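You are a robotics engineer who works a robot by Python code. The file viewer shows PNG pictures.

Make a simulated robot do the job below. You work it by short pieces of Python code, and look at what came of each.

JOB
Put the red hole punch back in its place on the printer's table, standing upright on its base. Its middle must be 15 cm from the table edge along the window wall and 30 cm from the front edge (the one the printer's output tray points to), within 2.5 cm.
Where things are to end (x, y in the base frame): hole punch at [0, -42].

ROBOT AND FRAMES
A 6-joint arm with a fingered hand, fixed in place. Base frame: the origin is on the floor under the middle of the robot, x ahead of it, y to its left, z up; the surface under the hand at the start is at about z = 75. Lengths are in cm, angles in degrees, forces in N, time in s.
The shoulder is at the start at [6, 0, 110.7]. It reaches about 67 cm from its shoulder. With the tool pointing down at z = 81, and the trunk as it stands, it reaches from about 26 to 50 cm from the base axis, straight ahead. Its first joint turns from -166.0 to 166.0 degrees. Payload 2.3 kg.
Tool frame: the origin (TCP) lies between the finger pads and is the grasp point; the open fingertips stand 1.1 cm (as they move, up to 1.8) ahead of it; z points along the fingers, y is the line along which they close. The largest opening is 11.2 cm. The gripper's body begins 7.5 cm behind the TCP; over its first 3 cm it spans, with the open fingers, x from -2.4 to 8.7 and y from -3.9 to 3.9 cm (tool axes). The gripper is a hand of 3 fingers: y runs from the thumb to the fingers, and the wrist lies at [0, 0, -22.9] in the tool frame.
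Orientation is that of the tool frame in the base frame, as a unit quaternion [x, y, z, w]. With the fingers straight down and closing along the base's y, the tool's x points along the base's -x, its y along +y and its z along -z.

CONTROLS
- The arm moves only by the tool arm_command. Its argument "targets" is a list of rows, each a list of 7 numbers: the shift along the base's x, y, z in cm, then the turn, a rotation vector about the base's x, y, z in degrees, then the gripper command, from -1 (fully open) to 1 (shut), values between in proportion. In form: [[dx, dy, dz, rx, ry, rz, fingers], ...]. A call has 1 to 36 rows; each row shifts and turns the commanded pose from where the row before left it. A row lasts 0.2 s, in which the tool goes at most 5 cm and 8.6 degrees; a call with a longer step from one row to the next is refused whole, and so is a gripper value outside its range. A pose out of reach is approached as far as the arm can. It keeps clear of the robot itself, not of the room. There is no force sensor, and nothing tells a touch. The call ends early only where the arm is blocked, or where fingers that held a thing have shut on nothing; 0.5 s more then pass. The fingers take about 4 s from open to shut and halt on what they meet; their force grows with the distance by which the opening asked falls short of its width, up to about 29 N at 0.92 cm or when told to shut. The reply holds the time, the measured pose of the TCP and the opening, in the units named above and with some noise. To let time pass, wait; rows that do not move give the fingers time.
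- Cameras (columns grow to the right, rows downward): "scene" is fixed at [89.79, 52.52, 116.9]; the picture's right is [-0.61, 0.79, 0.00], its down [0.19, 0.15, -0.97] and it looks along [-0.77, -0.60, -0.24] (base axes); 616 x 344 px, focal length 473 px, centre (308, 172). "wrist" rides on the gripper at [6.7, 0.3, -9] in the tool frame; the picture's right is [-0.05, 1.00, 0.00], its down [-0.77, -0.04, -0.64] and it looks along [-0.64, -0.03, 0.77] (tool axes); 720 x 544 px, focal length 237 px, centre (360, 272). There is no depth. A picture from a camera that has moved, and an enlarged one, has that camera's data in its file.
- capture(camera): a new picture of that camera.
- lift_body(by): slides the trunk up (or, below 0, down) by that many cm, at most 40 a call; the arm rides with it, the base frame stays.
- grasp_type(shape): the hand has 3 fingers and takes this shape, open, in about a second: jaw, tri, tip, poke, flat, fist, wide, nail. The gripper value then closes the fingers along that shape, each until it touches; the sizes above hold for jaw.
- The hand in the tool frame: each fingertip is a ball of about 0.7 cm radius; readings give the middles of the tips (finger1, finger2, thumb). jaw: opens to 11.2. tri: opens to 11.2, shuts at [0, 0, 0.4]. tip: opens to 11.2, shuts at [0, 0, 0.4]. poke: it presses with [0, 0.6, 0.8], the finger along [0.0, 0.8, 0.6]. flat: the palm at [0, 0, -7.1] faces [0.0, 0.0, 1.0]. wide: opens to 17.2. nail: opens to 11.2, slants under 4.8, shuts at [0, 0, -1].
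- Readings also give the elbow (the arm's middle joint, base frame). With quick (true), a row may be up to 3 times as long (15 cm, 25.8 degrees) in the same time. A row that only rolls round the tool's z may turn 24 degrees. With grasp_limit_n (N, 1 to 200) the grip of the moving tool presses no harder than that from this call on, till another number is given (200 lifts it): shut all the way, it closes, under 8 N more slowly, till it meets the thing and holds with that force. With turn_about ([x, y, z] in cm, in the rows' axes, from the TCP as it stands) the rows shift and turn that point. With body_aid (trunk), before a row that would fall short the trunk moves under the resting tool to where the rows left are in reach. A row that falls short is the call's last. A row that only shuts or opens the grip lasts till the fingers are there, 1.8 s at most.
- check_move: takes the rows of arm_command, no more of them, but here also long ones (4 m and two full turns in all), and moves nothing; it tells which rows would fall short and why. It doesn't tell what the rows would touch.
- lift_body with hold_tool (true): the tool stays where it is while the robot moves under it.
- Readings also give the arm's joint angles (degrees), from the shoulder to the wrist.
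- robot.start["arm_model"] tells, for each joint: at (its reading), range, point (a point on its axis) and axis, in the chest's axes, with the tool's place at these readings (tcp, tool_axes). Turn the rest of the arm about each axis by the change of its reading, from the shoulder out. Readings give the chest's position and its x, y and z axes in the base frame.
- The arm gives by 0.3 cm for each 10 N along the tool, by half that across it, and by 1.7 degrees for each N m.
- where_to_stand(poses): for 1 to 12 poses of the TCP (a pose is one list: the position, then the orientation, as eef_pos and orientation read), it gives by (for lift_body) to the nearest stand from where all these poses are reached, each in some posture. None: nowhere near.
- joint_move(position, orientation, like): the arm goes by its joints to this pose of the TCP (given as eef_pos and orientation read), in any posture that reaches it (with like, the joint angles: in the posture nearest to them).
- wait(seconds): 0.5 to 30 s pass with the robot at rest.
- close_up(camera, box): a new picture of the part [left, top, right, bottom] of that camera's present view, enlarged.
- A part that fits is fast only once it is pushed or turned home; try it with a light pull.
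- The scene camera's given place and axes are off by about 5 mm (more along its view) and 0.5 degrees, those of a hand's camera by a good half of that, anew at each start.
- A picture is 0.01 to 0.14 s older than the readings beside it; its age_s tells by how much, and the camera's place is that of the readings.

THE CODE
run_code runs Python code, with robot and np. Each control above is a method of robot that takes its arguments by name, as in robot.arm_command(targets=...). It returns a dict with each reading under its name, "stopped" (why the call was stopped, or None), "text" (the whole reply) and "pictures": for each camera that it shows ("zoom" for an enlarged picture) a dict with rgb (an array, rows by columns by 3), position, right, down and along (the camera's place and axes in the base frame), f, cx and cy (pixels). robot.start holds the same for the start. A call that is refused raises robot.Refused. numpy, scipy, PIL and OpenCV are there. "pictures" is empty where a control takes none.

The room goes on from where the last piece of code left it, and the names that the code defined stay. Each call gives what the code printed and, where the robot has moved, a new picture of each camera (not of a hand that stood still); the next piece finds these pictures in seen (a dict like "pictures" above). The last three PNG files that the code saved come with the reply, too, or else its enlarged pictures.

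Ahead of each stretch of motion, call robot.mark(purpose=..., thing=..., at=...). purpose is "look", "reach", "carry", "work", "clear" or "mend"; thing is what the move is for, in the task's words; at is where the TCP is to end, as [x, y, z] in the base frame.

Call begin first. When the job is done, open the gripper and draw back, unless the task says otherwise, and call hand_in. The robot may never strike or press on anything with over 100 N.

Request:
begin()

```text
The code runs in /workdir/runs/start0.
time_s: 0.0
eef_pos: [17.34, -23.24, 100.56]
orientation: [0.0, 1.0, 0.001, 0.0]
finger_gap: 11.19
shape: jaw
fingertips: [[0.93, 6.15, 0.5], [-0.94, 6.26, 0.53], [-0.01, -6.28, 0.44]]
joint angles: [63.9, 9.5, 0.0, 114.6, -17.9, 65.5, -171.7]
elbow: [9.03, -5.92, 132.46]
trunk travel left (down, up): [-46.2, 12.8]
chest position: [-0.24, -0.06, 110.7]
chest axes: [[1.0, -0.0004, 0.001], [0.0004, 1.0, -0.0005], [-0.001, 0.0005, 1.0]]
at 0 s; pictures: scene, wrist
```

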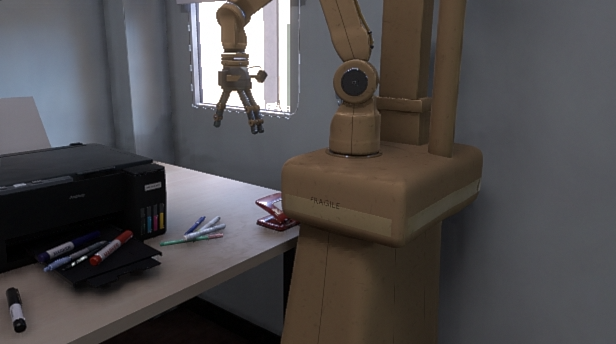

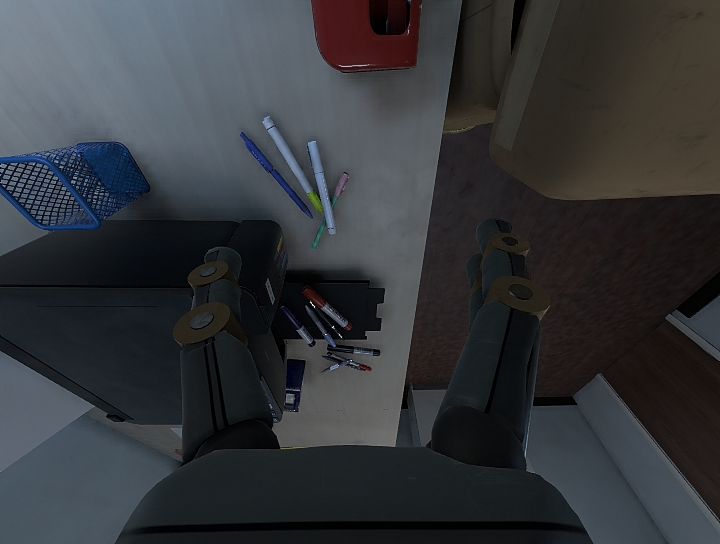

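```python
s=robot.start
print({k:v for k,v in s.items() if k not in('pictures','text')})
for c,p in s['pictures'].items():
    print(c,{k:v for k,v in p.items() if k!='rgb'})
a=robot.close_up(camera='scene',box=[230,170,330,250])
b=robot.close_up(camera='wrist',box=[280,0,480,130])
c=robot.close_up(camera='scene',box=[100,100,340,290])
```

```text
{'stopped': None, 'time_s': 0.0, 'eef_pos': [17.34, -23.24, 100.56], 'orientation': [0.0, 1.0, 0.001, 0.0], 'finger_gap': 11.19, 'shape': 'jaw', 'fingertips': [[0.93, 6.15, 0.5], [-0.94, 6.26, 0.53], [-0.01, -6.28, 0.44]], 'joint angles': [63.9, 9.5, 0.0, 114.6, -17.9, 65.5, -171.7], 'elbow': [9.03, -5.92, 132.46], 'trunk travel left (down, up)': [-46.2, 12.8], 'chest position': [-0.24, -0.06, 110.7], 'chest axes': [[1.0, -0.0004, 0.001], [0.0004, 1.0, -0.0005], [-0.001, 0.0005, 1.0]], 'arm_model': {'at': [63.9, 9.47, 0.0, 114.64, -17.85, 65.52, -171.71], 'range': [[-164.0, 164.0], [-84.0, 118.0], [0.0, 0.0], [2.0, 147.0], [-164.0, 164.0], [-164.0, 164.0], [-172.0, 172.0]], 'point': [[6.09, -0.05, -14.12], [6.11, -0.05, 0.0], [6.61, -1.07, 6.77], [9.09, -6.1, 22.07], [12.29, -12.64, 20.76], [17.51, -23.31, 12.69], [17.5, -23.31, 5.69]], 'axis': [[-0.001, 0.0005, -1.0], [0.898, 0.4399, -0.0007], [0.0, 0.0, 0.0], [0.898, 0.4399, -0.0007], [0.3637, -0.7432, -0.5616], [0.8564, 0.1247, -0.5011], [-0.0011, 0.0004, -1.0]], 'slides': [False, False, False, False, False, False, False], 'tcp': [17.49, -23.3, -10.18], 'tool_axes': [[-1.0, 0.0004, 0.0011], [0.0004, 1.0, 0.0004], [-0.0011, 0.0004, -1.0]]}}
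scene {'position': array([ 89.79,  52.52, 116.9 ]), 'right': array([-0.6141,  0.7893,  0.    ]), 'down': array([ 0.1918,  0.1492, -0.97  ]), 'along': array([-0.7656, -0.5957, -0.243 ]), 'f': 472.6, 'cx': 308.0, 'cy': 172.0, 'age_s': 0.119}
wrist {'position': array([ 10.57, -22.89, 109.55]), 'right': array([4.720e-02, 9.989e-01, 7.000e-04]), 'down': array([ 0.7705, -0.0368,  0.6364]), 'along': array([ 0.6358, -0.0295, -0.7714]), 'f': 236.8, 'cx': 360.0, 'cy': 272.0, 'age_s': 0.133}
at 0 s; pictures: 002_zoom.png, 003_zoom.png, 004_zoom.png
```

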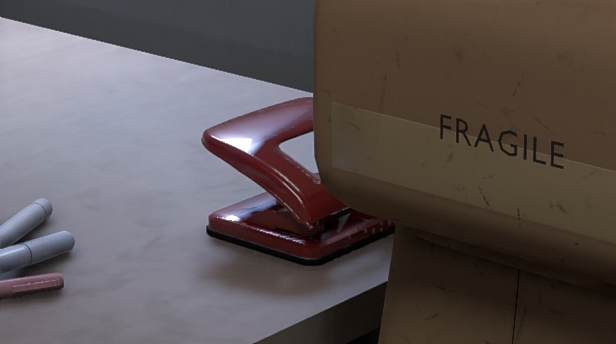

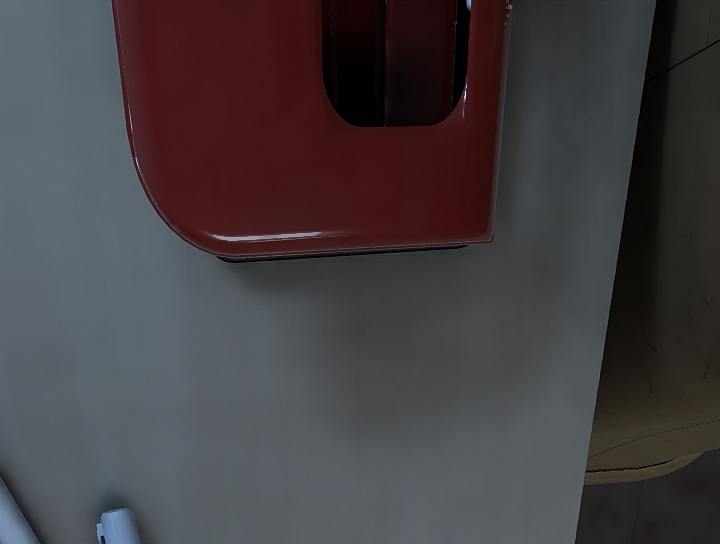

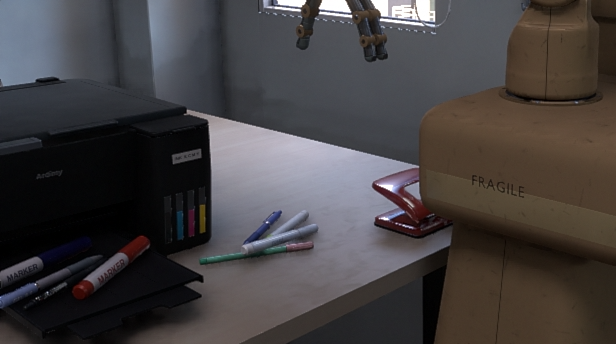

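```python
def ray(p,u,v):
    d=p['along']+p['right']*(u-p['cx'])/p['f']+p['down']*(v-p['cy'])/p['f']
    return d/np.linalg.norm(d)
def hit(p,u,v,z=75):
    d=ray(p,u,v); return np.round(p['position']+d*(z-p['position'][2])/d[2],2)
def proj(p,X):
    d=np.asarray(X,float)-p['position']; w=d@p['along']
    return np.array([p['cx']+p['f']*(d@p['right'])/w,p['cy']+p['f']*(d@p['down'])/w]).T
def tri(*obs):
    A=np.zeros((3,3));bb=np.zeros(3)
    for p,u,v in obs:
        d=ray(p,u,v);M=np.eye(3)-np.outer(d,d);A+=M;bb+=M@p['position']
    X=np.linalg.solve(A,bb)
    return np.round(X,2),[np.round(proj(p,X)-[u,v],1) for p,u,v in obs]
S=s['pictures']['scene'];W=s['pictures']['wrist']
A=a['pictures']['zoom'];B=b['pictures']['zoom'];C=c['pictures']['zoom']
print({k:v for k,v in A.items() if k!='rgb'})
print('base scene',[hit(A,*q) for q in [(207,235),(312,266),(393,233)]])
print('base wrist',[hit(B,*q) for q in [(222,261),(468,246)]])
print('front edge wrist',[hit(W,*q) for q in [(461,0),(442,135),(420,280),(397,440)]])
print('front edge scene',[hit(S,*q) for q in [(298,237),(200,280),(80,336)]], [hit(A,*q) for q in [(385,282),(255,343)]])
print('window edge scene',[hit(A,*q) for q in [(0,17),(150,53),(312,93)]],[hit(C,*q) for q in [(190,112),(418,166)]])
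print('pink tip',tri((A,61,281),(W,346,173)))
print('white pen',tri((A,45,205),(W,266,118)))
print('green tip',tri((C,201,262),(W,313,248)))
print('lever', tri((A,204,138),(B,160,210)))
d=robot.close_up(camera='scene',box=[250,185,310,235])
e=robot.close_up(camera='wrist',box=[0,0,360,272])
print(robot.where_to_stand(poses=[[0,-42,80,0,1,0,0]]))
```

```text
{'position': array([ 89.79,  52.52, 116.9 ]), 'right': array([-0.6141,  0.7893,  0.    ]), 'down': array([ 0.1918,  0.1492, -0.97  ]), 'along': array([-0.7656, -0.5957, -0.243 ]), 'f': 2032.0, 'cx': 428.4, 'cy': 8.6, 'age_s': 0.119}
base scene [array([  8.95, -26.86,  75.  ]), array([  8.92, -18.71,  75.  ]), array([  1.98, -18.44,  75.  ])]
base wrist [array([ 10.12, -24.89,  75.  ]), array([ 10.13, -17.31,  75.  ])]
front edge wrist [array([  5.3, -12.8,  75. ]), array([ 16.83, -12.65,  75.  ]), array([ 41.62, -12.64,  75.  ]), array([139.12, -12.04,  75.  ])]
front edge scene [array([  8.95, -13.36,  75.  ]), array([ 37.36, -14.39,  75.  ]), array([ 60.67, -14.33,  75.  ])] [array([  8.27, -13.94,  75.  ]), array([ 18.86, -13.93,  75.  ])]
window edge scene [array([-17.98, -76.65,  75.  ]), array([-17.62, -58.59,  75.  ]), array([-17.07, -41.36,  75.  ])] [array([ -17.85, -108.7 ,   75.  ]), array([-17.01, -41.37,  75.  ])]
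pink tip (array([ 20.9 , -25.56,  76.1 ]), [array([7.7, 1.5]), array([-2. ,  2.5])])
white pen (array([ 14.09, -34.43,  76.53]), [array([7. , 1.8]), array([-2.1,  3.1])])
green tip (array([ 32.97, -32.21,  75.96]), [array([3. , 1.6]), array([-1.4,  1.9])])
lever (array([  9.34, -26.15,  81.2 ]), [array([4.2, 0. ]), array([-6.3,  9.8])])
{'stopped': None, 'text': 'by: None', 'by': None, 'pictures': {}}
at 0 s; pictures: scene, wrist, 005_zoom.png, 006_zoom.png
```

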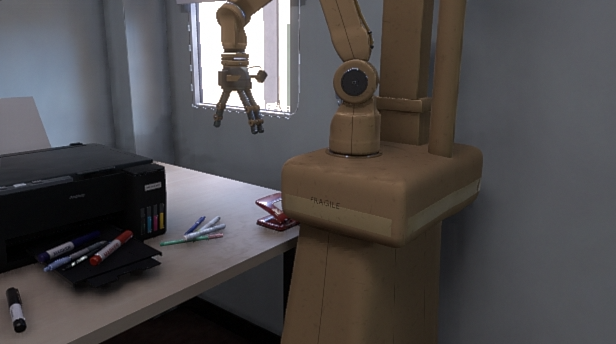

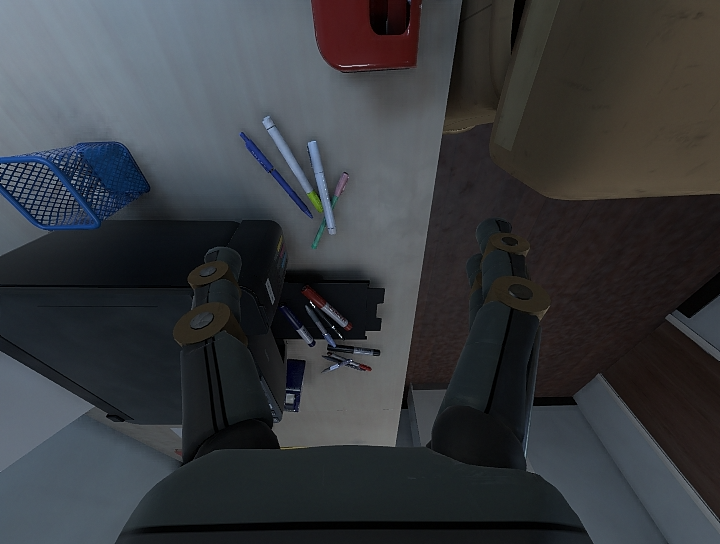

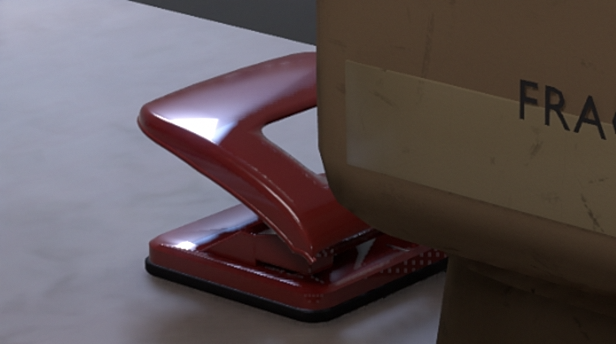

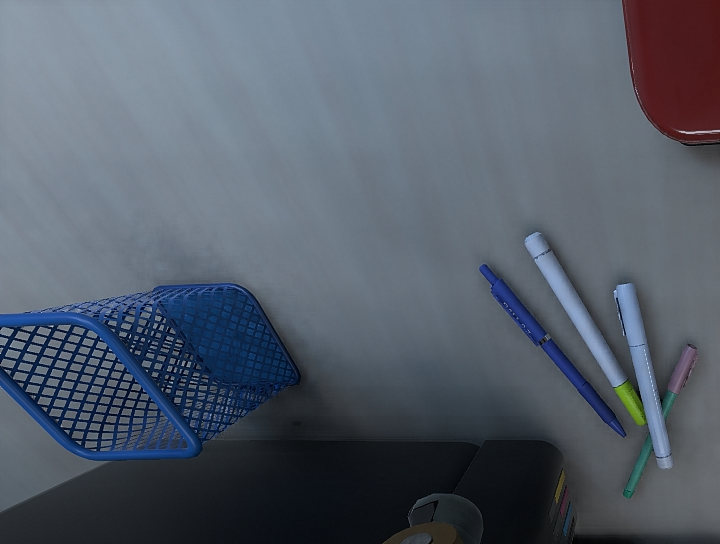

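```python
from scipy.spatial.transform import Rotation as R
D=d['pictures']['zoom']
for z in (81,82,83):
    print(z,[hit(D,*q,z) for q in [(140,112),(200,83),(270,59),(305,52),(262,130)]])
for z in (77,80,82):
    print(z,[hit(B,*q,z) for q in [(112,0),(135,170),(215,252),(323,30),(323,80),(385,127),(468,30),(492,240),(510,0)]])
f=robot.close_up(camera='scene',box=[190,55,290,140])
def Q(yaw,tilt=(0,0,0)):
    return (R.from_rotvec(np.radians(tilt))*R.from_euler('z',yaw,degrees=True)*R.from_quat([0,1,0,0])).as_quat()
for yaw in (0,-20,20,90,-90,180):
    print(yaw,[robot.where_to_stand(poses=[list(p)+list(Q(yaw))])['by'] for p in ([4.5,-21,78],[4.5,-21,92],[0,-42,78],[0,-42,92])])
for yaw in (90,-90):
    print(robot.check_move(targets=[[-12.8,2,-8,0,0,yaw,-1],[0,0,-14,0,0,0,-1],[0,0,5,0,0,0,-1],[-4.5,-21,0,0,0,0,-1],[0,0,-5,0,0,0,-1],[0,0,14,0,0,0,-1]])['text'])
```

```text
81 [array([  8.58, -27.31,  81.  ]), array([  4.6 , -28.05,  81.  ]), array([  0.65, -28.07,  81.  ]), array([ -0.89, -27.63,  81.  ]), array([  7.44, -22.38,  81.  ])]
82 [array([ 10.84, -25.09,  82.  ]), array([  6.98, -25.8 ,  82.  ]), array([  3.13, -25.82,  82.  ]), array([  1.64, -25.4 ,  82.  ]), array([  9.73, -20.29,  82.  ])]
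83 [array([ 13.1 , -22.87,  83.  ]), array([  9.35, -23.56,  83.  ]), array([  5.62, -23.58,  83.  ]), array([  4.17, -23.16,  83.  ]), array([ 12.02, -18.21,  83.  ])]
77 [array([  4.96, -27.08,  77.  ]), array([  8.11, -27.  ,  77.  ]), array([  9.94, -24.96,  77.  ]), array([  5.73, -21.74,  77.  ]), array([  6.62, -21.75,  77.  ]), array([  7.59, -20.09,  77.  ]), array([  5.9, -18. ,  77. ]), array([ 10.05, -16.95,  77.  ]), array([  5.44, -16.98,  77.  ])]
80 [array([  5.48, -26.69,  80.  ]), array([  8.34, -26.62,  80.  ]), array([ 10.  , -24.77,  80.  ]), array([  6.17, -21.84,  80.  ]), array([  6.99, -21.86,  80.  ]), array([  7.86, -20.35,  80.  ]), array([  6.33, -18.45,  80.  ]), array([ 10.1, -17.5,  80. ]), array([  5.91, -17.52,  80.  ])]
82 [array([  5.82, -26.44,  82.  ]), array([  8.49, -26.37,  82.  ]), array([ 10.04, -24.64,  82.  ]), array([  6.47, -21.91,  82.  ]), array([  7.23, -21.93,  82.  ]), array([  8.04, -20.52,  82.  ]), array([  6.62, -18.75,  82.  ]), array([ 10.13, -17.86,  82.  ]), array([  6.22, -17.89,  82.  ])]
0 [0.0, 0.0, None, None]
-20 [0.0, 0.0, None, None]
20 [0.0, 0.0, None, None]
90 [0.0, 0.0, None, None]
-90 [0.0, 0.0, None, None]
180 [0.0, 0.0, None, None]
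would fall short: row 1, 2, 3, 4, 5, 6 (row 1: joint 6 at its end (1 is at the shoulder); short by 15.0 cm and 89.0 degrees; another posture of the arm reaches the last pose; with body_aid the robot looks for a place from which the rows are in reach)
fingertips at the last pose, as now bent (base frame): [[-6.1, -43.3, 92.0], [-6.1, -41.3, 92.0], [6.4, -42.3, 92.1]]
every row is in reach
fingertips at the last pose, as now bent (base frame): [[6.3, -41.3, 92.0], [6.3, -43.3, 92.0], [-6.2, -42.3, 92.1]]
at 0 s; pictures: scene, wrist, 009_zoom.png
```

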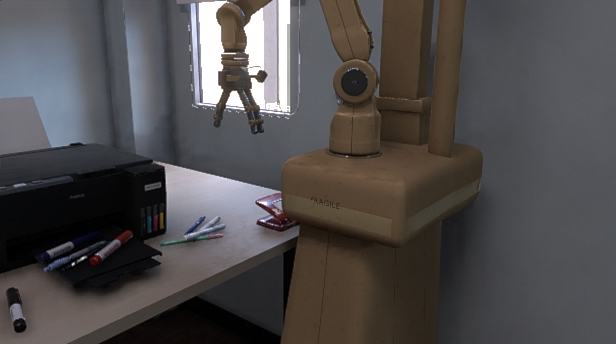

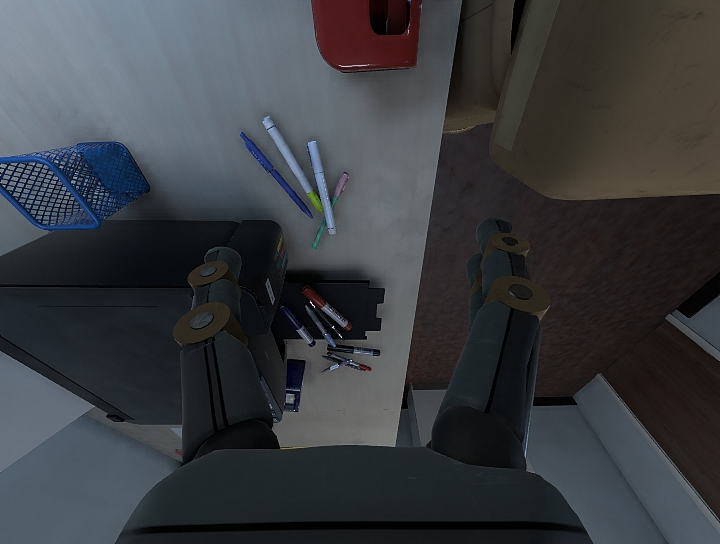

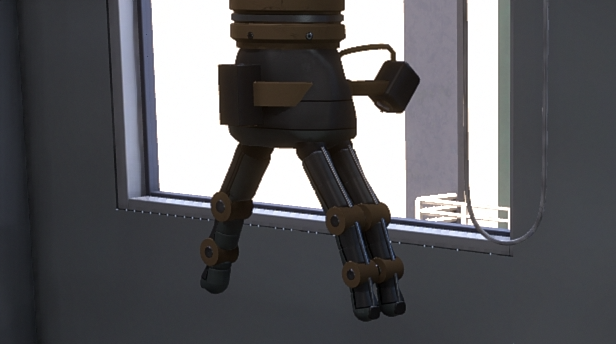

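```python
for z in (82,84,86,88,90,92,94):
    print(z,'wrist',[hit(W,*q,z) for q in [(526,0),(489,148),(548,198),(715,193)]],'scene',[hit(S,*q,z) for q in [(284,216),(404,246),(286,161),(354,155)]])
print(robot.check_move(targets=[[-12.6,1.2,-9.5,0,0,-90,-1],[0,0,-14,0,0,0,-1]])['text'])
print(robot.check_move(targets=[[-12.6,3.2,-9.5,0,0,-90,-1],[0,0,-14.5,0,0,0,-1]])['text'])
print(robot.check_move(targets=[[-12.6,4.2,-9.5,0,0,-90,-1],[0,0,-14.5,0,0,0,-1]])['text'])
```

```text
82 wrist [array([ 6.61, -9.81, 82.  ]), array([17.01, -9.57, 82.  ]), array([22.86, -0.87, 82.  ]), array([23.17, 18.61, 82.  ])] scene [array([ 14.76, -12.6 ,  82.  ]), array([13.76, 16.11, 82.  ]), array([-27.61, -48.17,  82.  ]), array([-49.78, -35.4 ,  82.  ])]
84 wrist [array([  6.89, -10.76,  84.  ]), array([ 16.54, -10.54,  84.  ]), array([21.97, -2.47, 84.  ]), array([22.26, 15.6 , 84.  ])] scene [array([19.06, -8.87, 84.  ]), array([18.11, 18.19, 84.  ]), array([-20.88, -42.4 ,  84.  ]), array([-41.78, -30.36,  84.  ])]
86 wrist [array([  7.18, -11.71,  86.  ]), array([ 16.07, -11.5 ,  86.  ]), array([21.07, -4.07, 86.  ]), array([21.34, 12.59, 86.  ])] scene [array([23.36, -5.13, 86.  ]), array([22.47, 20.28, 86.  ]), array([-14.15, -36.63,  86.  ]), array([-33.79, -25.32,  86.  ])]
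88 wrist [array([  7.47, -12.66,  88.  ]), array([ 15.61, -12.47,  88.  ]), array([20.18, -5.67, 88.  ]), array([20.43,  9.57, 88.  ])] scene [array([27.66, -1.4 , 88.  ]), array([26.83, 22.37, 88.  ]), array([ -7.43, -30.86,  88.  ]), array([-25.79, -20.28,  88.  ])]
90 wrist [array([  7.76, -13.61,  90.  ]), array([ 15.14, -13.44,  90.  ]), array([19.29, -7.26, 90.  ]), array([19.51,  6.56, 90.  ])] scene [array([31.96,  2.33, 90.  ]), array([31.18, 24.45, 90.  ]), array([ -0.7 , -25.09,  90.  ]), array([-17.79, -15.24,  90.  ])]
92 wrist [array([  8.04, -14.56,  92.  ]), array([ 14.67, -14.4 ,  92.  ]), array([18.4 , -8.86, 92.  ]), array([18.6 ,  3.55, 92.  ])] scene [array([36.26,  6.06, 92.  ]), array([35.54, 26.54, 92.  ]), array([  6.03, -19.32,  92.  ]), array([ -9.79, -10.21,  92.  ])]
94 wrist [array([  8.33, -15.51,  94.  ]), array([ 14.2 , -15.37,  94.  ]), array([ 17.51, -10.46,  94.  ]), array([17.68,  0.53, 94.  ])] scene [array([40.56,  9.79, 94.  ]), array([39.9 , 28.63, 94.  ]), array([ 12.76, -13.55,  94.  ]), array([-1.79, -5.17, 94.  ])]
every row is in reach
fingertips at the last pose, as now bent (base frame): [[11.0, -21.1, 76.5], [11.0, -23.1, 76.5], [-1.5, -22.1, 76.6]]
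every row is in reach
fingertips at the last pose, as now bent (base frame): [[11.0, -19.1, 76.0], [11.0, -21.1, 76.0], [-1.5, -20.1, 76.1]]
every row is in reach
fingertips at the last pose, as now bent (base frame): [[11.0, -18.1, 76.0], [11.0, -20.1, 76.0], [-1.5, -19.1, 76.1]]
at 0 s; pictures: scene, wrist
```

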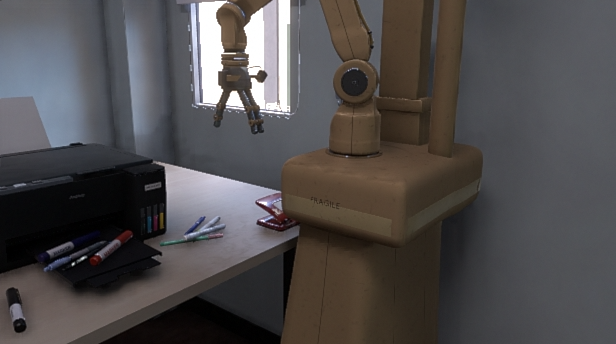

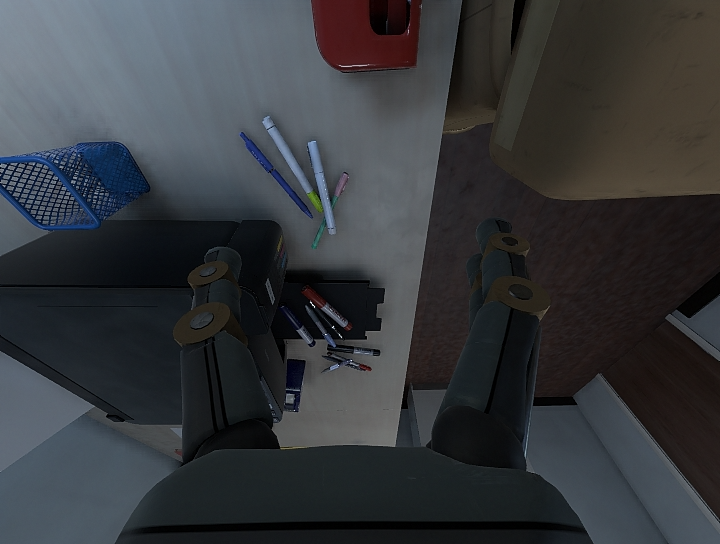

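```python
last=s
def ease(n):
    t=np.linspace(0,1,n+1); return 0.5*t+0.5*(3*t**2-2*t**3)
def show(r):
    print({k:r.get(k) for k in ('stopped','time_s','eef_pos','orientation','finger_gap','fingertips','joint angles','chest position')})
def rows_to(p,q,g,n,frm=None):
    frm=frm or last
    dp=np.array(p)-np.array(frm['eef_pos'])
    dr=np.degrees((R.from_quat(q)*R.from_quat(frm['orientation']).inv()).as_rotvec())
    return [[*map(float,dp*w),*map(float,dr*w),g] for w in np.diff(ease(n))]
P=[4.8,-22.0,90]
rows=rows_to(P,Q(-90),-1,14)
print(robot.check_move(targets=rows)['text'])
robot.mark(purpose='reach',thing='red hole punch',at=P)
last=robot.arm_command(targets=rows);show(last)
```

```text
every row is in reach
fingertips at the last pose, as now bent (base frame): [[11.0, -21.0, 89.4], [11.0, -23.0, 89.4], [-1.5, -22.0, 89.6]]
{'stopped': None, 'time_s': 3.9, 'eef_pos': [4.93, -22.11, 89.89], 'orientation': [0.708, 0.707, -0.001, 0.0], 'finger_gap': 11.19, 'fingertips': [[0.93, 6.15, 0.5], [-0.94, 6.26, 0.53], [-0.01, -6.28, 0.44]], 'joint angles': [92.5, 21.0, 0.0, 135.7, -7.1, 26.9, -98.9], 'chest position': [-0.27, -0.07, 110.7]}
at 4 s; pictures: scene, wrist
```

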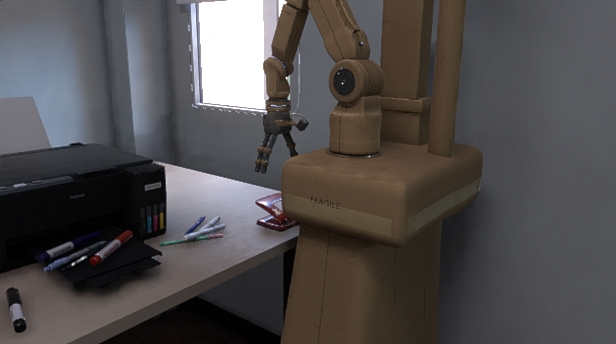

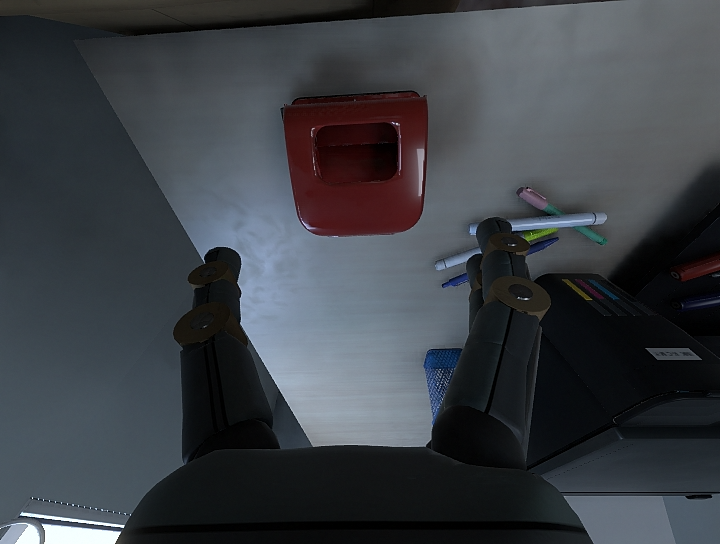

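```python
W2=seen['wrist'];S2=seen['scene']
print({k:v for k,v in W2.items() if k!='rgb'})
print('corner',hit(W2,75,41),'window edge',[hit(W2,*q) for q in [(140,153),(200,256),(311,445)]],'front',[hit(W2,*q) for q in [(300,24),(600,2)]])
print('pink',tri((W,346,173),(W2,519,190)),'green',tri((W,313,248),(W2,606,243)),'white',tri((W,266,118),(W2,436,266)))
G=robot.close_up(camera='wrist',box=[250,80,470,246])['pictures']['zoom']
H=robot.close_up(camera='wrist',box=[420,170,620,320])['pictures']['zoom']
I=robot.close_up(camera='scene',box=[240,90,340,240])['pictures']['zoom']
```

```text
{'position': array([  5.22, -15.41,  98.89]), 'right': array([ 9.988e-01, -4.910e-02, -5.000e-04]), 'down': array([-0.0374, -0.7683,  0.639 ]), 'along': array([-0.0316, -0.6383, -0.7692]), 'f': 236.8, 'cx': 360.0, 'cy': 272.0, 'age_s': 0.119}
corner [-15.33 -12.49  75.  ] window edge [array([-15.4 , -19.94,  75.  ]), array([-15.49, -31.69,  75.  ]), array([ -15.77, -109.42,   75.  ])] front [array([  1.14, -12.44,  75.  ]), array([ 21.54, -12.41,  75.  ])]
pink (array([ 21.02, -25.3 ,  74.8 ]), [array([0.3, 0.3]), array([-0.6,  0.4])]) green (array([ 33.02, -31.93,  75.47]), [array([0.6, 0.5]), array([-1.4,  0.7])]) white (array([ 13.94, -34.52,  75.24]), [array([0.1, 0.1]), array([-0.1,  0.1])])
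at 4 s; pictures: 044_zoom.png, 045_zoom.png, 046_zoom.png
```

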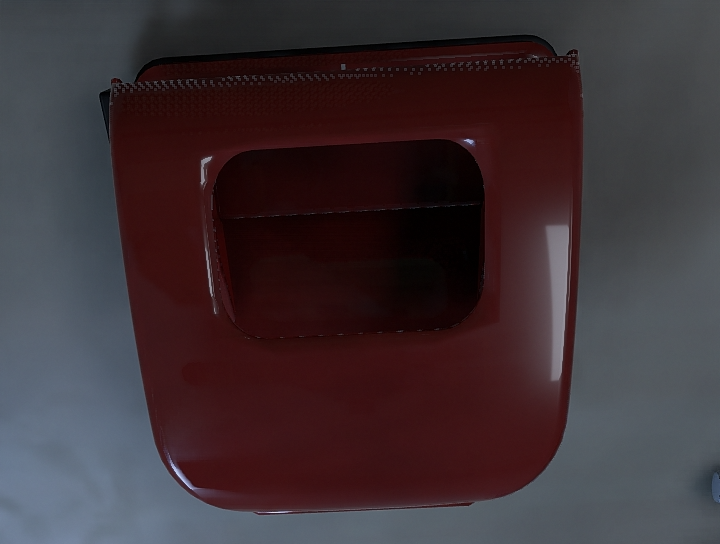

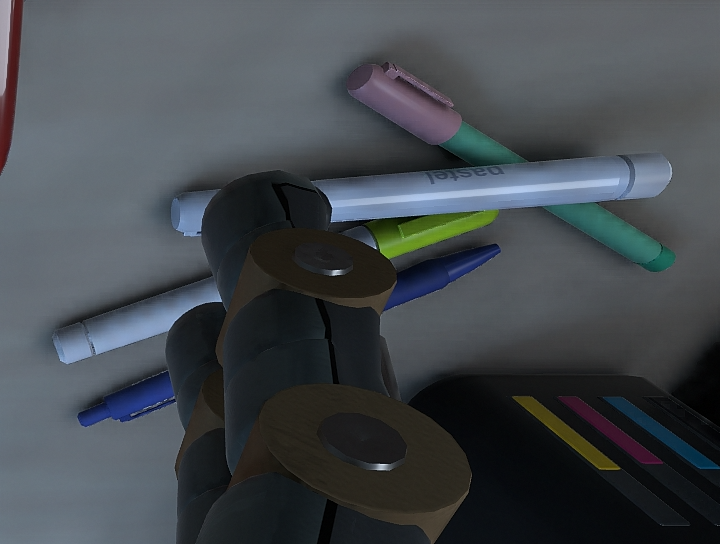

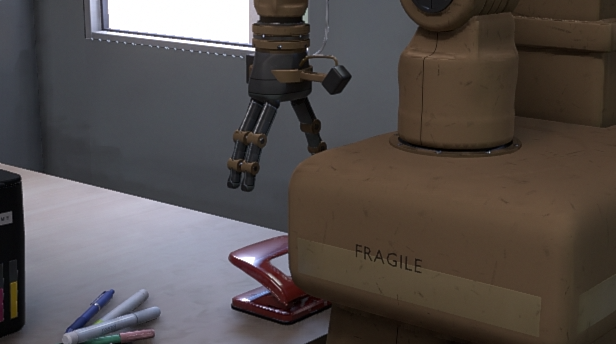

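```python
print('hinge corner',tri((B,492,240),(G,579,53)))
print('hole corner',tri((B,335,113),(G,472,315)), tri((B,455,113),(G,474,150)))
for z in (75,76.3,77.5,79,80.5,81.5):
    print(z,[hit(G,*q,z)[:2].tolist() for q in [(111,82),(579,53),(160,58),(530,36),(100,93),(125,270),(577,270),(155,440),(565,420),(360,509),(257,514),(471,504)]])
def hitx(p,u,v,x):
    d=ray(p,u,v); return np.round(p['position']+d*(x-p['position'][0])/d[0],2)
print('side profile',[hitx(D,*q,10.0).tolist() for q in [(147,270),(305,321),(150,243),(305,285),(310,262),(298,232),(255,213),(255,178),(200,170),(205,142),(160,143),(140,120),(145,103)]])
# hand as seen by the scene camera, to correct it
Rm=R.from_quat(last['orientation']);
for t in last['fingertips']:
    X=np.array(last['eef_pos'])+Rm.apply(t);print(X,proj(I,X),proj(W2,X))
print(proj(I,W2['position']))
```

```text
hinge corner (array([ 10.09, -16.89,  76.91]), [array([1.3, 2. ]), array([-2.1,  2.5])])
hole corner (array([  7.57, -21.57,  79.97]), [array([0.2, 0.6]), array([-0.3,  0.4])]) (array([  7.6 , -18.42,  78.59]), [array([0.9, 2.1]), array([-1.6,  1.6])])
75 [[-1.17, -16.99], [10.57, -16.97], [0.17, -16.56], [9.32, -16.58], [-1.51, -17.2], [-1.9, -21.42], [11.17, -22.06], [-2.19, -26.73], [11.38, -26.69], [4.51, -29.71], [0.83, -29.74], [8.44, -29.7]]
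76.3 [[-0.82, -16.9], [10.28, -16.89], [0.45, -16.5], [9.1, -16.51], [-1.14, -17.1], [-1.51, -21.09], [10.85, -21.7], [-1.78, -26.12], [11.04, -26.07], [4.55, -28.94], [1.07, -28.96], [8.26, -28.92]]
77.5 [[-0.5, -16.82], [10.01, -16.81], [0.7, -16.44], [8.89, -16.46], [-0.8, -17.01], [-1.15, -20.79], [10.55, -21.36], [-1.41, -25.55], [10.73, -25.51], [4.58, -28.22], [1.29, -28.24], [8.1, -28.21]]
79 [[-0.1, -16.72], [9.67, -16.71], [1.02, -16.37], [8.64, -16.38], [-0.38, -16.9], [-0.7, -20.41], [10.18, -20.95], [-0.95, -24.84], [10.35, -24.8], [4.63, -27.32], [1.56, -27.34], [7.9, -27.31]]
80.5 [[0.3, -16.62], [9.34, -16.61], [1.34, -16.3], [8.38, -16.31], [0.04, -16.79], [-0.26, -20.04], [9.8, -20.53], [-0.48, -24.13], [9.96, -24.09], [4.67, -26.42], [1.84, -26.44], [7.7, -26.41]]
81.5 [[0.57, -16.56], [9.11, -16.55], [1.55, -16.25], [8.21, -16.26], [0.32, -16.71], [0.04, -19.78], [9.55, -20.25], [-0.17, -23.65], [9.7, -23.62], [4.7, -25.82], [2.02, -25.84], [7.56, -25.81]]
side profile [[10.0, -25.79, 75.66], [10.0, -18.2, 75.51], [10.0, -25.6, 76.74], [10.0, -18.17, 76.85], [10.0, -17.92, 77.75], [10.0, -18.46, 78.73], [10.0, -20.45, 78.99], [10.0, -20.42, 80.29], [10.0, -23.04, 80.04], [10.0, -22.77, 81.13], [10.0, -24.97, 80.65], [10.0, -25.93, 81.33], [10.0, -25.66, 82.01]]
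[ 11.08059406 -21.18940678  89.37999916] [253.06464105 193.97081209] [494.43572739 231.38183236]
[ 11.18791017 -23.059601    89.35248883] [239.02177263 191.6714689 ] [484.81501263 263.32981128]
[ -1.35062392 -22.11173886  89.45888506] [322.96888296 170.1900798 ] [234.35696976 259.25621113]
[332.65853764 100.22059164]
at 4 s; pictures: none, as the robot has not moved
```

```python
P=[4.75,-21.2,78.7]
robot.mark(purpose='reach',thing='red hole punch',at=P)
last=robot.grasp_type(shape='wide');show(last)
rows=rows_to(P,Q(-90),-1,9)
for r_,g in zip(rows,np.linspace(-0.95,-0.55,9)): r_[6]=float(g)
ck=robot.check_move(targets=rows)['text'];print(ck)
if ck.startswith('every row'):
    last=robot.arm_command(targets=rows);show(last)
    J=robot.close_up(camera='scene',box=[235,150,335,240])['pictures']['zoom']
```

```text
{'stopped': None, 'time_s': 4.8, 'eef_pos': [4.93, -22.1, 89.9], 'orientation': [0.708, 0.707, -0.001, 0.0], 'finger_gap': 17.15, 'fingertips': [[0.98, 9.06, -1.52], [-0.93, 9.08, -1.5], [-0.01, -9.19, -1.96]], 'joint angles': [92.5, 21.0, 0.0, 135.7, -7.0, 26.9, -99.1], 'chest position': [-0.27, -0.07, 110.7]}
every row is in reach
fingertips at the last pose, as now bent (base frame): [[13.8, -20.1, 80.2], [13.8, -22.1, 80.2], [-4.6, -21.2, 80.6]]
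{'stopped': None, 'time_s': 7.1, 'eef_pos': [4.63, -21.24, 78.7], 'orientation': [0.708, 0.707, -0.001, 0.0], 'finger_gap': 13.07, 'fingertips': [[1.03, 7.39, -0.17], [-1.01, 7.33, -0.22], [0.02, -7.45, -0.25]], 'joint angles': [93.3, 50.7, 0.0, 132.9, 2.0, -4.3, -93.0], 'chest position': [-0.27, -0.09, 110.7]}
at 7 s; pictures: scene, wrist, 050_zoom.png
```

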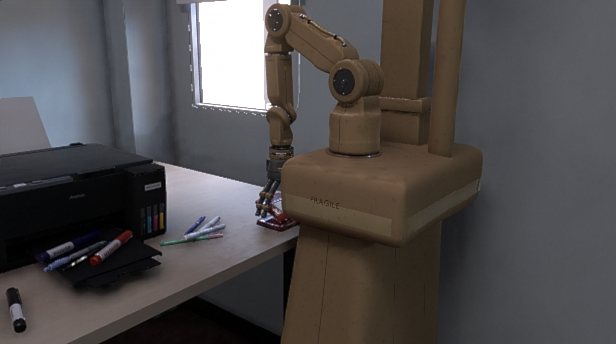

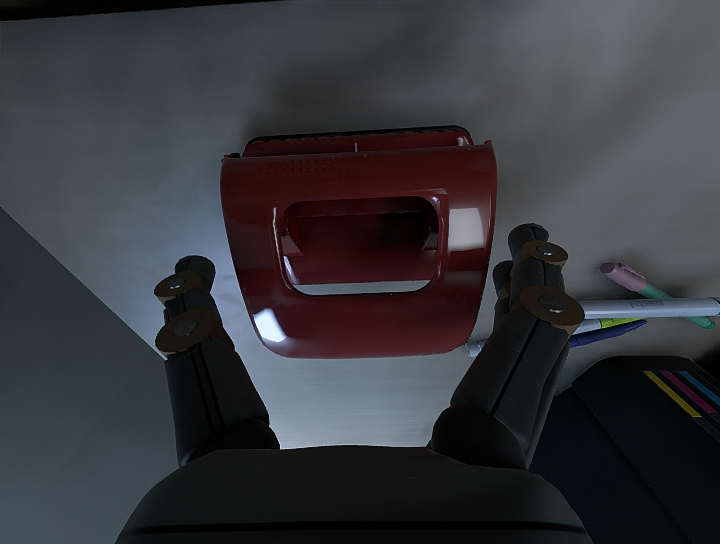

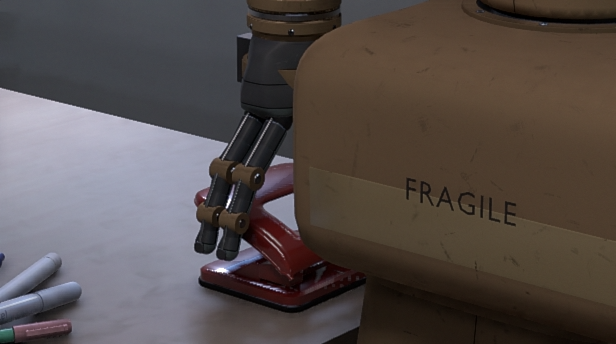

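```python
W3=seen['wrist']
last=robot.arm_command(targets=[[0,0,0,0,0,0,1]],grasp_limit_n=22);show(last)
J=robot.close_up(camera='scene',box=[240,170,320,235])['pictures']['zoom']
```

```text
{'stopped': None, 'time_s': 9.4, 'eef_pos': [4.65, -21.2, 78.77], 'orientation': [0.708, 0.706, 0.001, 0.002], 'finger_gap': 10.23, 'fingertips': [[1.05, 5.83, 0.35], [-1.02, 6.06, 0.43], [0.03, -5.29, 0.39]], 'joint angles': [93.5, 50.5, 0.0, 133.0, -0.3, -4.2, -91.0], 'chest position': [-0.29, -0.07, 110.7]}
at 9 s; pictures: scene, wrist, 053_zoom.png
```

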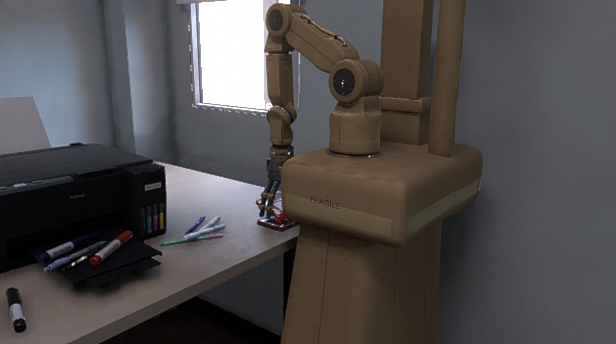

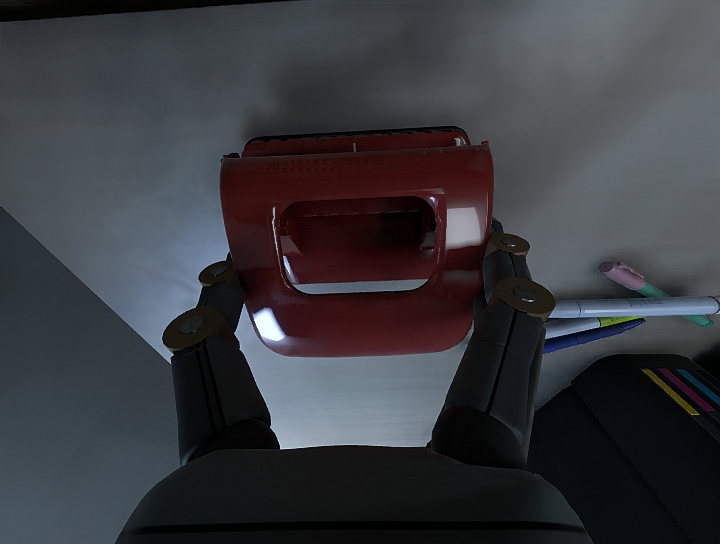

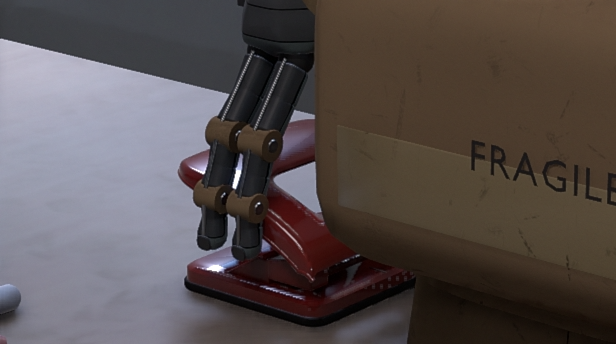

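```python
W4=seen['wrist'];grip=last
T=[-0.2,-42.1,78.7]
robot.mark(purpose='carry',thing='red hole punch',at=T)
rows=[[0,0,0.5,0,0,0,1],[0,-0.1,0.9,0,0,0,1],[-0.05,-0.25,1.0,0,0,0,1],[-0.1,-0.45,0.9,0,0,0,1],[-0.15,-0.6,0.6,0,0,0,1]]
ck=robot.check_move(targets=rows+[[-4.6,-19.5,0,0,0,0,1],[0,0,-4,0,0,0,1],[0,0,12,0,0,0,1]])['text'];print(ck)
if ck.startswith('every row'):
    last=robot.arm_command(targets=rows);show(last)
    J=robot.close_up(camera='scene',box=[230,155,330,235])['pictures']['zoom']
```

```text
every row is in reach
fingertips at the last pose, as now bent (base frame): [[5.7, -41.0, 90.2], [5.9, -43.0, 90.2], [-5.5, -42.0, 90.2]]
{'stopped': None, 'time_s': 10.9, 'eef_pos': [4.37, -22.74, 82.73], 'orientation': [0.708, 0.707, -0.002, 0.0], 'finger_gap': 10.17, 'fingertips': [[1.05, 5.83, 0.35], [-1.02, 6.06, 0.43], [0.03, -5.29, 0.39]], 'joint angles': [93.6, 40.3, 0.0, 132.6, -2.6, 8.1, -95.0], 'chest position': [-0.27, -0.1, 110.7]}
at 11 s; pictures: scene, wrist, 057_zoom.png
```

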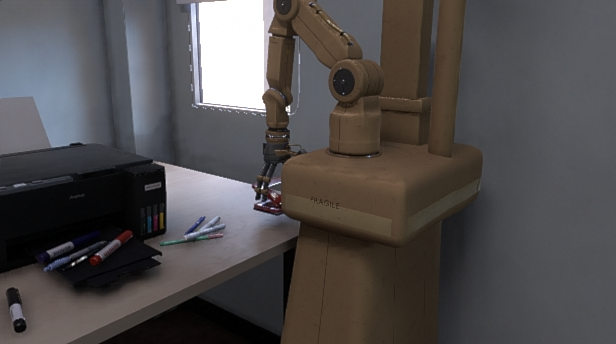

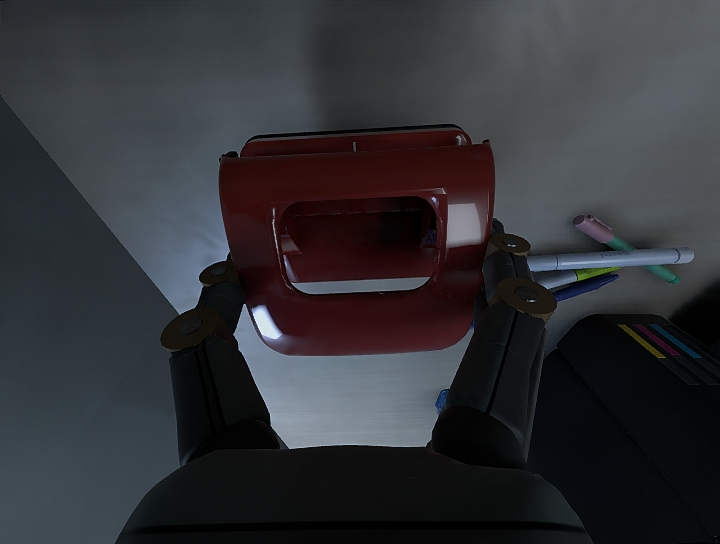

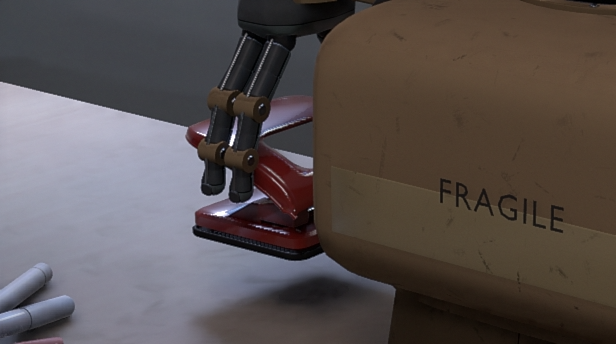

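```python
p0=np.array(last['eef_pos']);T=np.array([-0.2,-42.1,78.75])
wxy=np.r_[np.diff(ease(10)),np.zeros(4)]
wz=np.array([0,0,0,0,0,0,0.2,0.4,0.6,0.7,0.8,0.6,0.45,0.25]);wz/=wz.sum()
dd=T-p0
rows=[[float(dd[0]*a_),float(dd[1]*a_),float(dd[2]*b_),0,0,0,1] for a_,b_ in zip(wxy,wz)]
ck=robot.check_move(targets=rows)['text'];print(ck)
if ck.startswith('every row'):
    last=robot.arm_command(targets=rows);show(last)
    J=robot.close_up(camera='scene',box=[190,145,290,225])['pictures']['zoom']
```

```text
every row is in reach
fingertips at the last pose, as now bent (base frame): [[5.7, -40.9, 78.2], [5.9, -42.9, 78.2], [-5.5, -41.9, 78.2]]
{'stopped': None, 'time_s': 13.9, 'eef_pos': [-0.16, -41.94, 78.8], 'orientation': [0.707, 0.707, 0.0, 0.002], 'finger_gap': 10.18, 'fingertips': [[1.05, 5.83, 0.35], [-1.04, 6.23, 0.43], [0.03, -5.29, 0.39]], 'joint angles': [98.4, 82.4, 0.0, 40.9, -18.0, 66.4, -116.5], 'chest position': [-0.22, 0.04, 110.61]}
at 14 s; pictures: scene, wrist, 061_zoom.png
```

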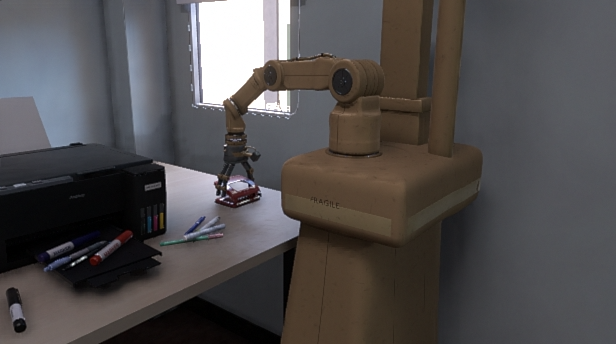

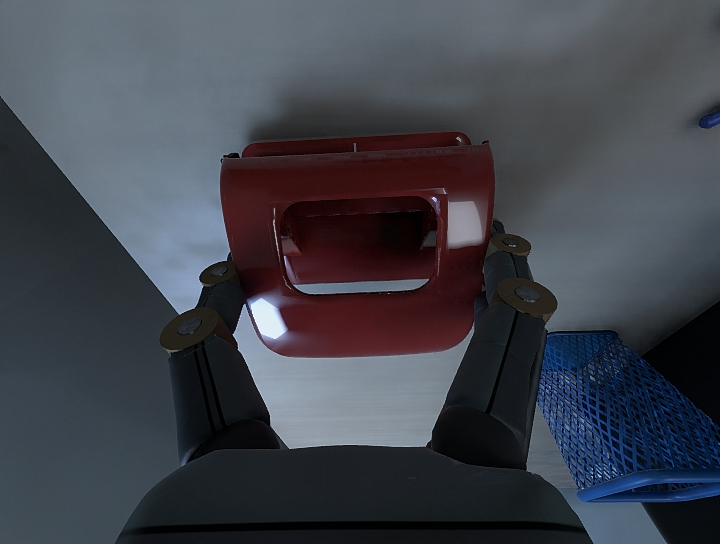

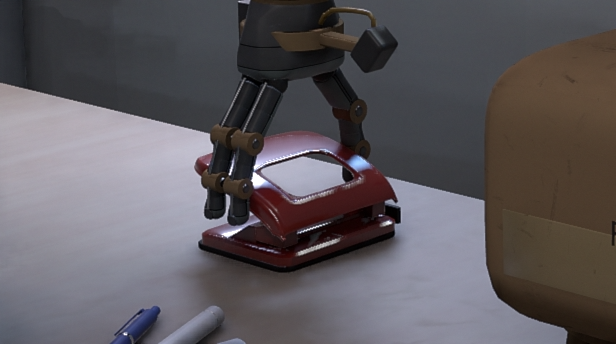

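```python
robot.mark(purpose='clear',thing='red hole punch',at=[-0.2,-35.0,94.8])
rows=[[0,0,0,0,0,0,-0.6],[0,0,1,0,0,0,-0.68],[0,0,2,0,0,0,-0.76],[0,0.4,2.6,0,0,0,-0.84],[0,1.0,2.8,0,0,0,-0.92],[0,1.6,2.8,0,0,0,-1],[0,1.8,2.4,0,0,0,-1],[0,1.4,1.6,0,0,0,-1],[0,0.8,0.8,0,0,0,-1]]
ck=robot.check_move(targets=rows)['text'];print(ck)
if ck.startswith('every row'):
    last=robot.arm_command(targets=rows);show(last)
    J=robot.close_up(camera='scene',box=[190,145,290,225])['pictures']['zoom']
    K=robot.close_up(camera='wrist',box=[250,120,470,286])['pictures']['zoom']
```

```text
every row is in reach
fingertips at the last pose, as now bent (base frame): [[5.7, -33.9, 94.2], [6.0, -35.9, 94.2], [-5.5, -34.9, 94.2]]
{'stopped': None, 'time_s': 17.4, 'eef_pos': [-0.39, -34.75, 94.56], 'orientation': [0.708, 0.706, -0.002, 0.0], 'finger_gap': 17.2, 'fingertips': [[1.03, 9.36, -1.81], [-0.99, 8.92, -1.46], [-0.08, -9.36, -1.9]], 'joint angles': [100.1, 37.2, 0.0, 87.6, -17.5, 64.4, -117.4], 'chest position': [-0.2, 0.05, 110.6]}
at 17 s; pictures: scene, wrist, 065_zoom.png, 066_zoom.png
```

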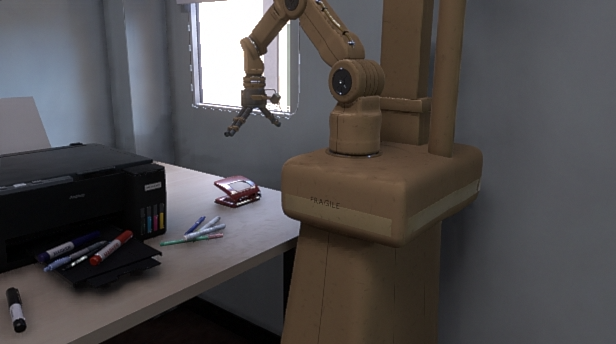

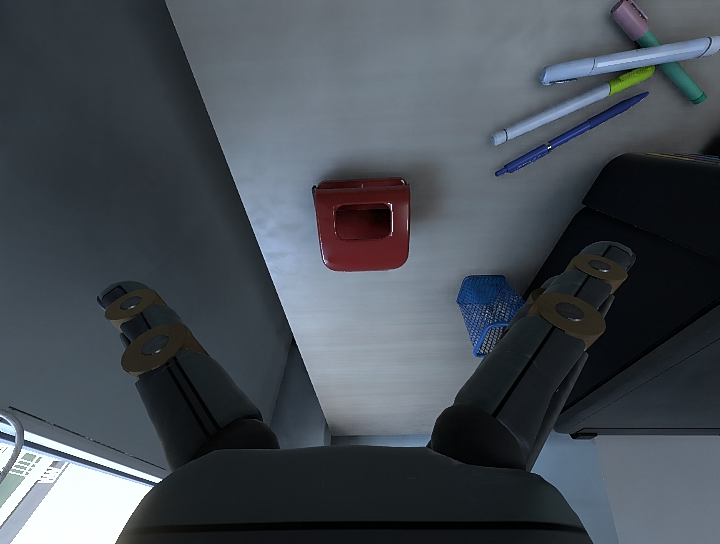

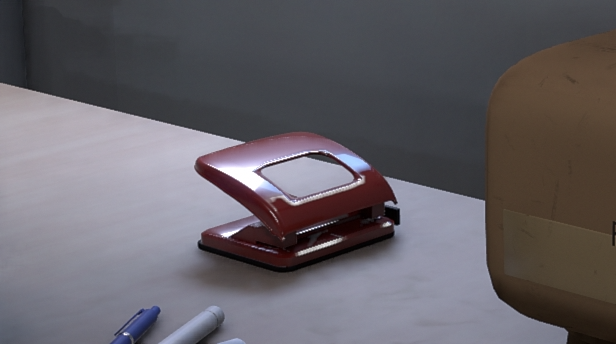

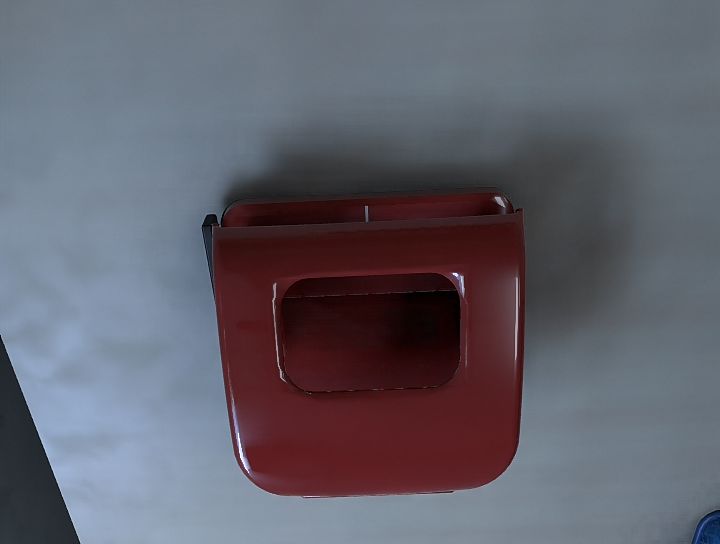

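```python
W5=seen['wrist']
l,r_=hit(K,213,227,77.3),hit(K,523,210,77.3);n,fa=hit(K,366,192,75),hit(K,378,493,80.7)
cx=(l[0]+r_[0])/2;cy=(n[1]+fa[1])/2
edge=[hit(W5,*q) for q in [(165,0),(250,222),(295,340)]]
print(l,r_,n,fa,'middle',cx,cy,'edge',edge,'from window edge',cx-edge[1][0],'from front',-12.45-cy)
print('pens',hit(W5,491,140,75.3),hit(W5,702,100,75.4))
```

```text
[ -5.56 -37.68  77.3 ] [  4.98 -37.62  77.3 ] [ -0.3  -37.52  75.  ] [ -0.3  -46.93  80.7 ] middle -0.2899999999999996 -42.225 edge [array([-15.48, -22.72,  75.  ]), array([-15.47, -42.47,  75.  ]), array([-15.5 , -69.42,  75.  ])] from window edge 15.180000000000001 from front 29.775000000000002
pens [ 13.59 -34.09  75.3 ] [ 32.88 -31.57  75.4 ]
at 17 s; pictures: none, as the robot has not moved
```

Request:
hand_in()

```text
Handed in.
```

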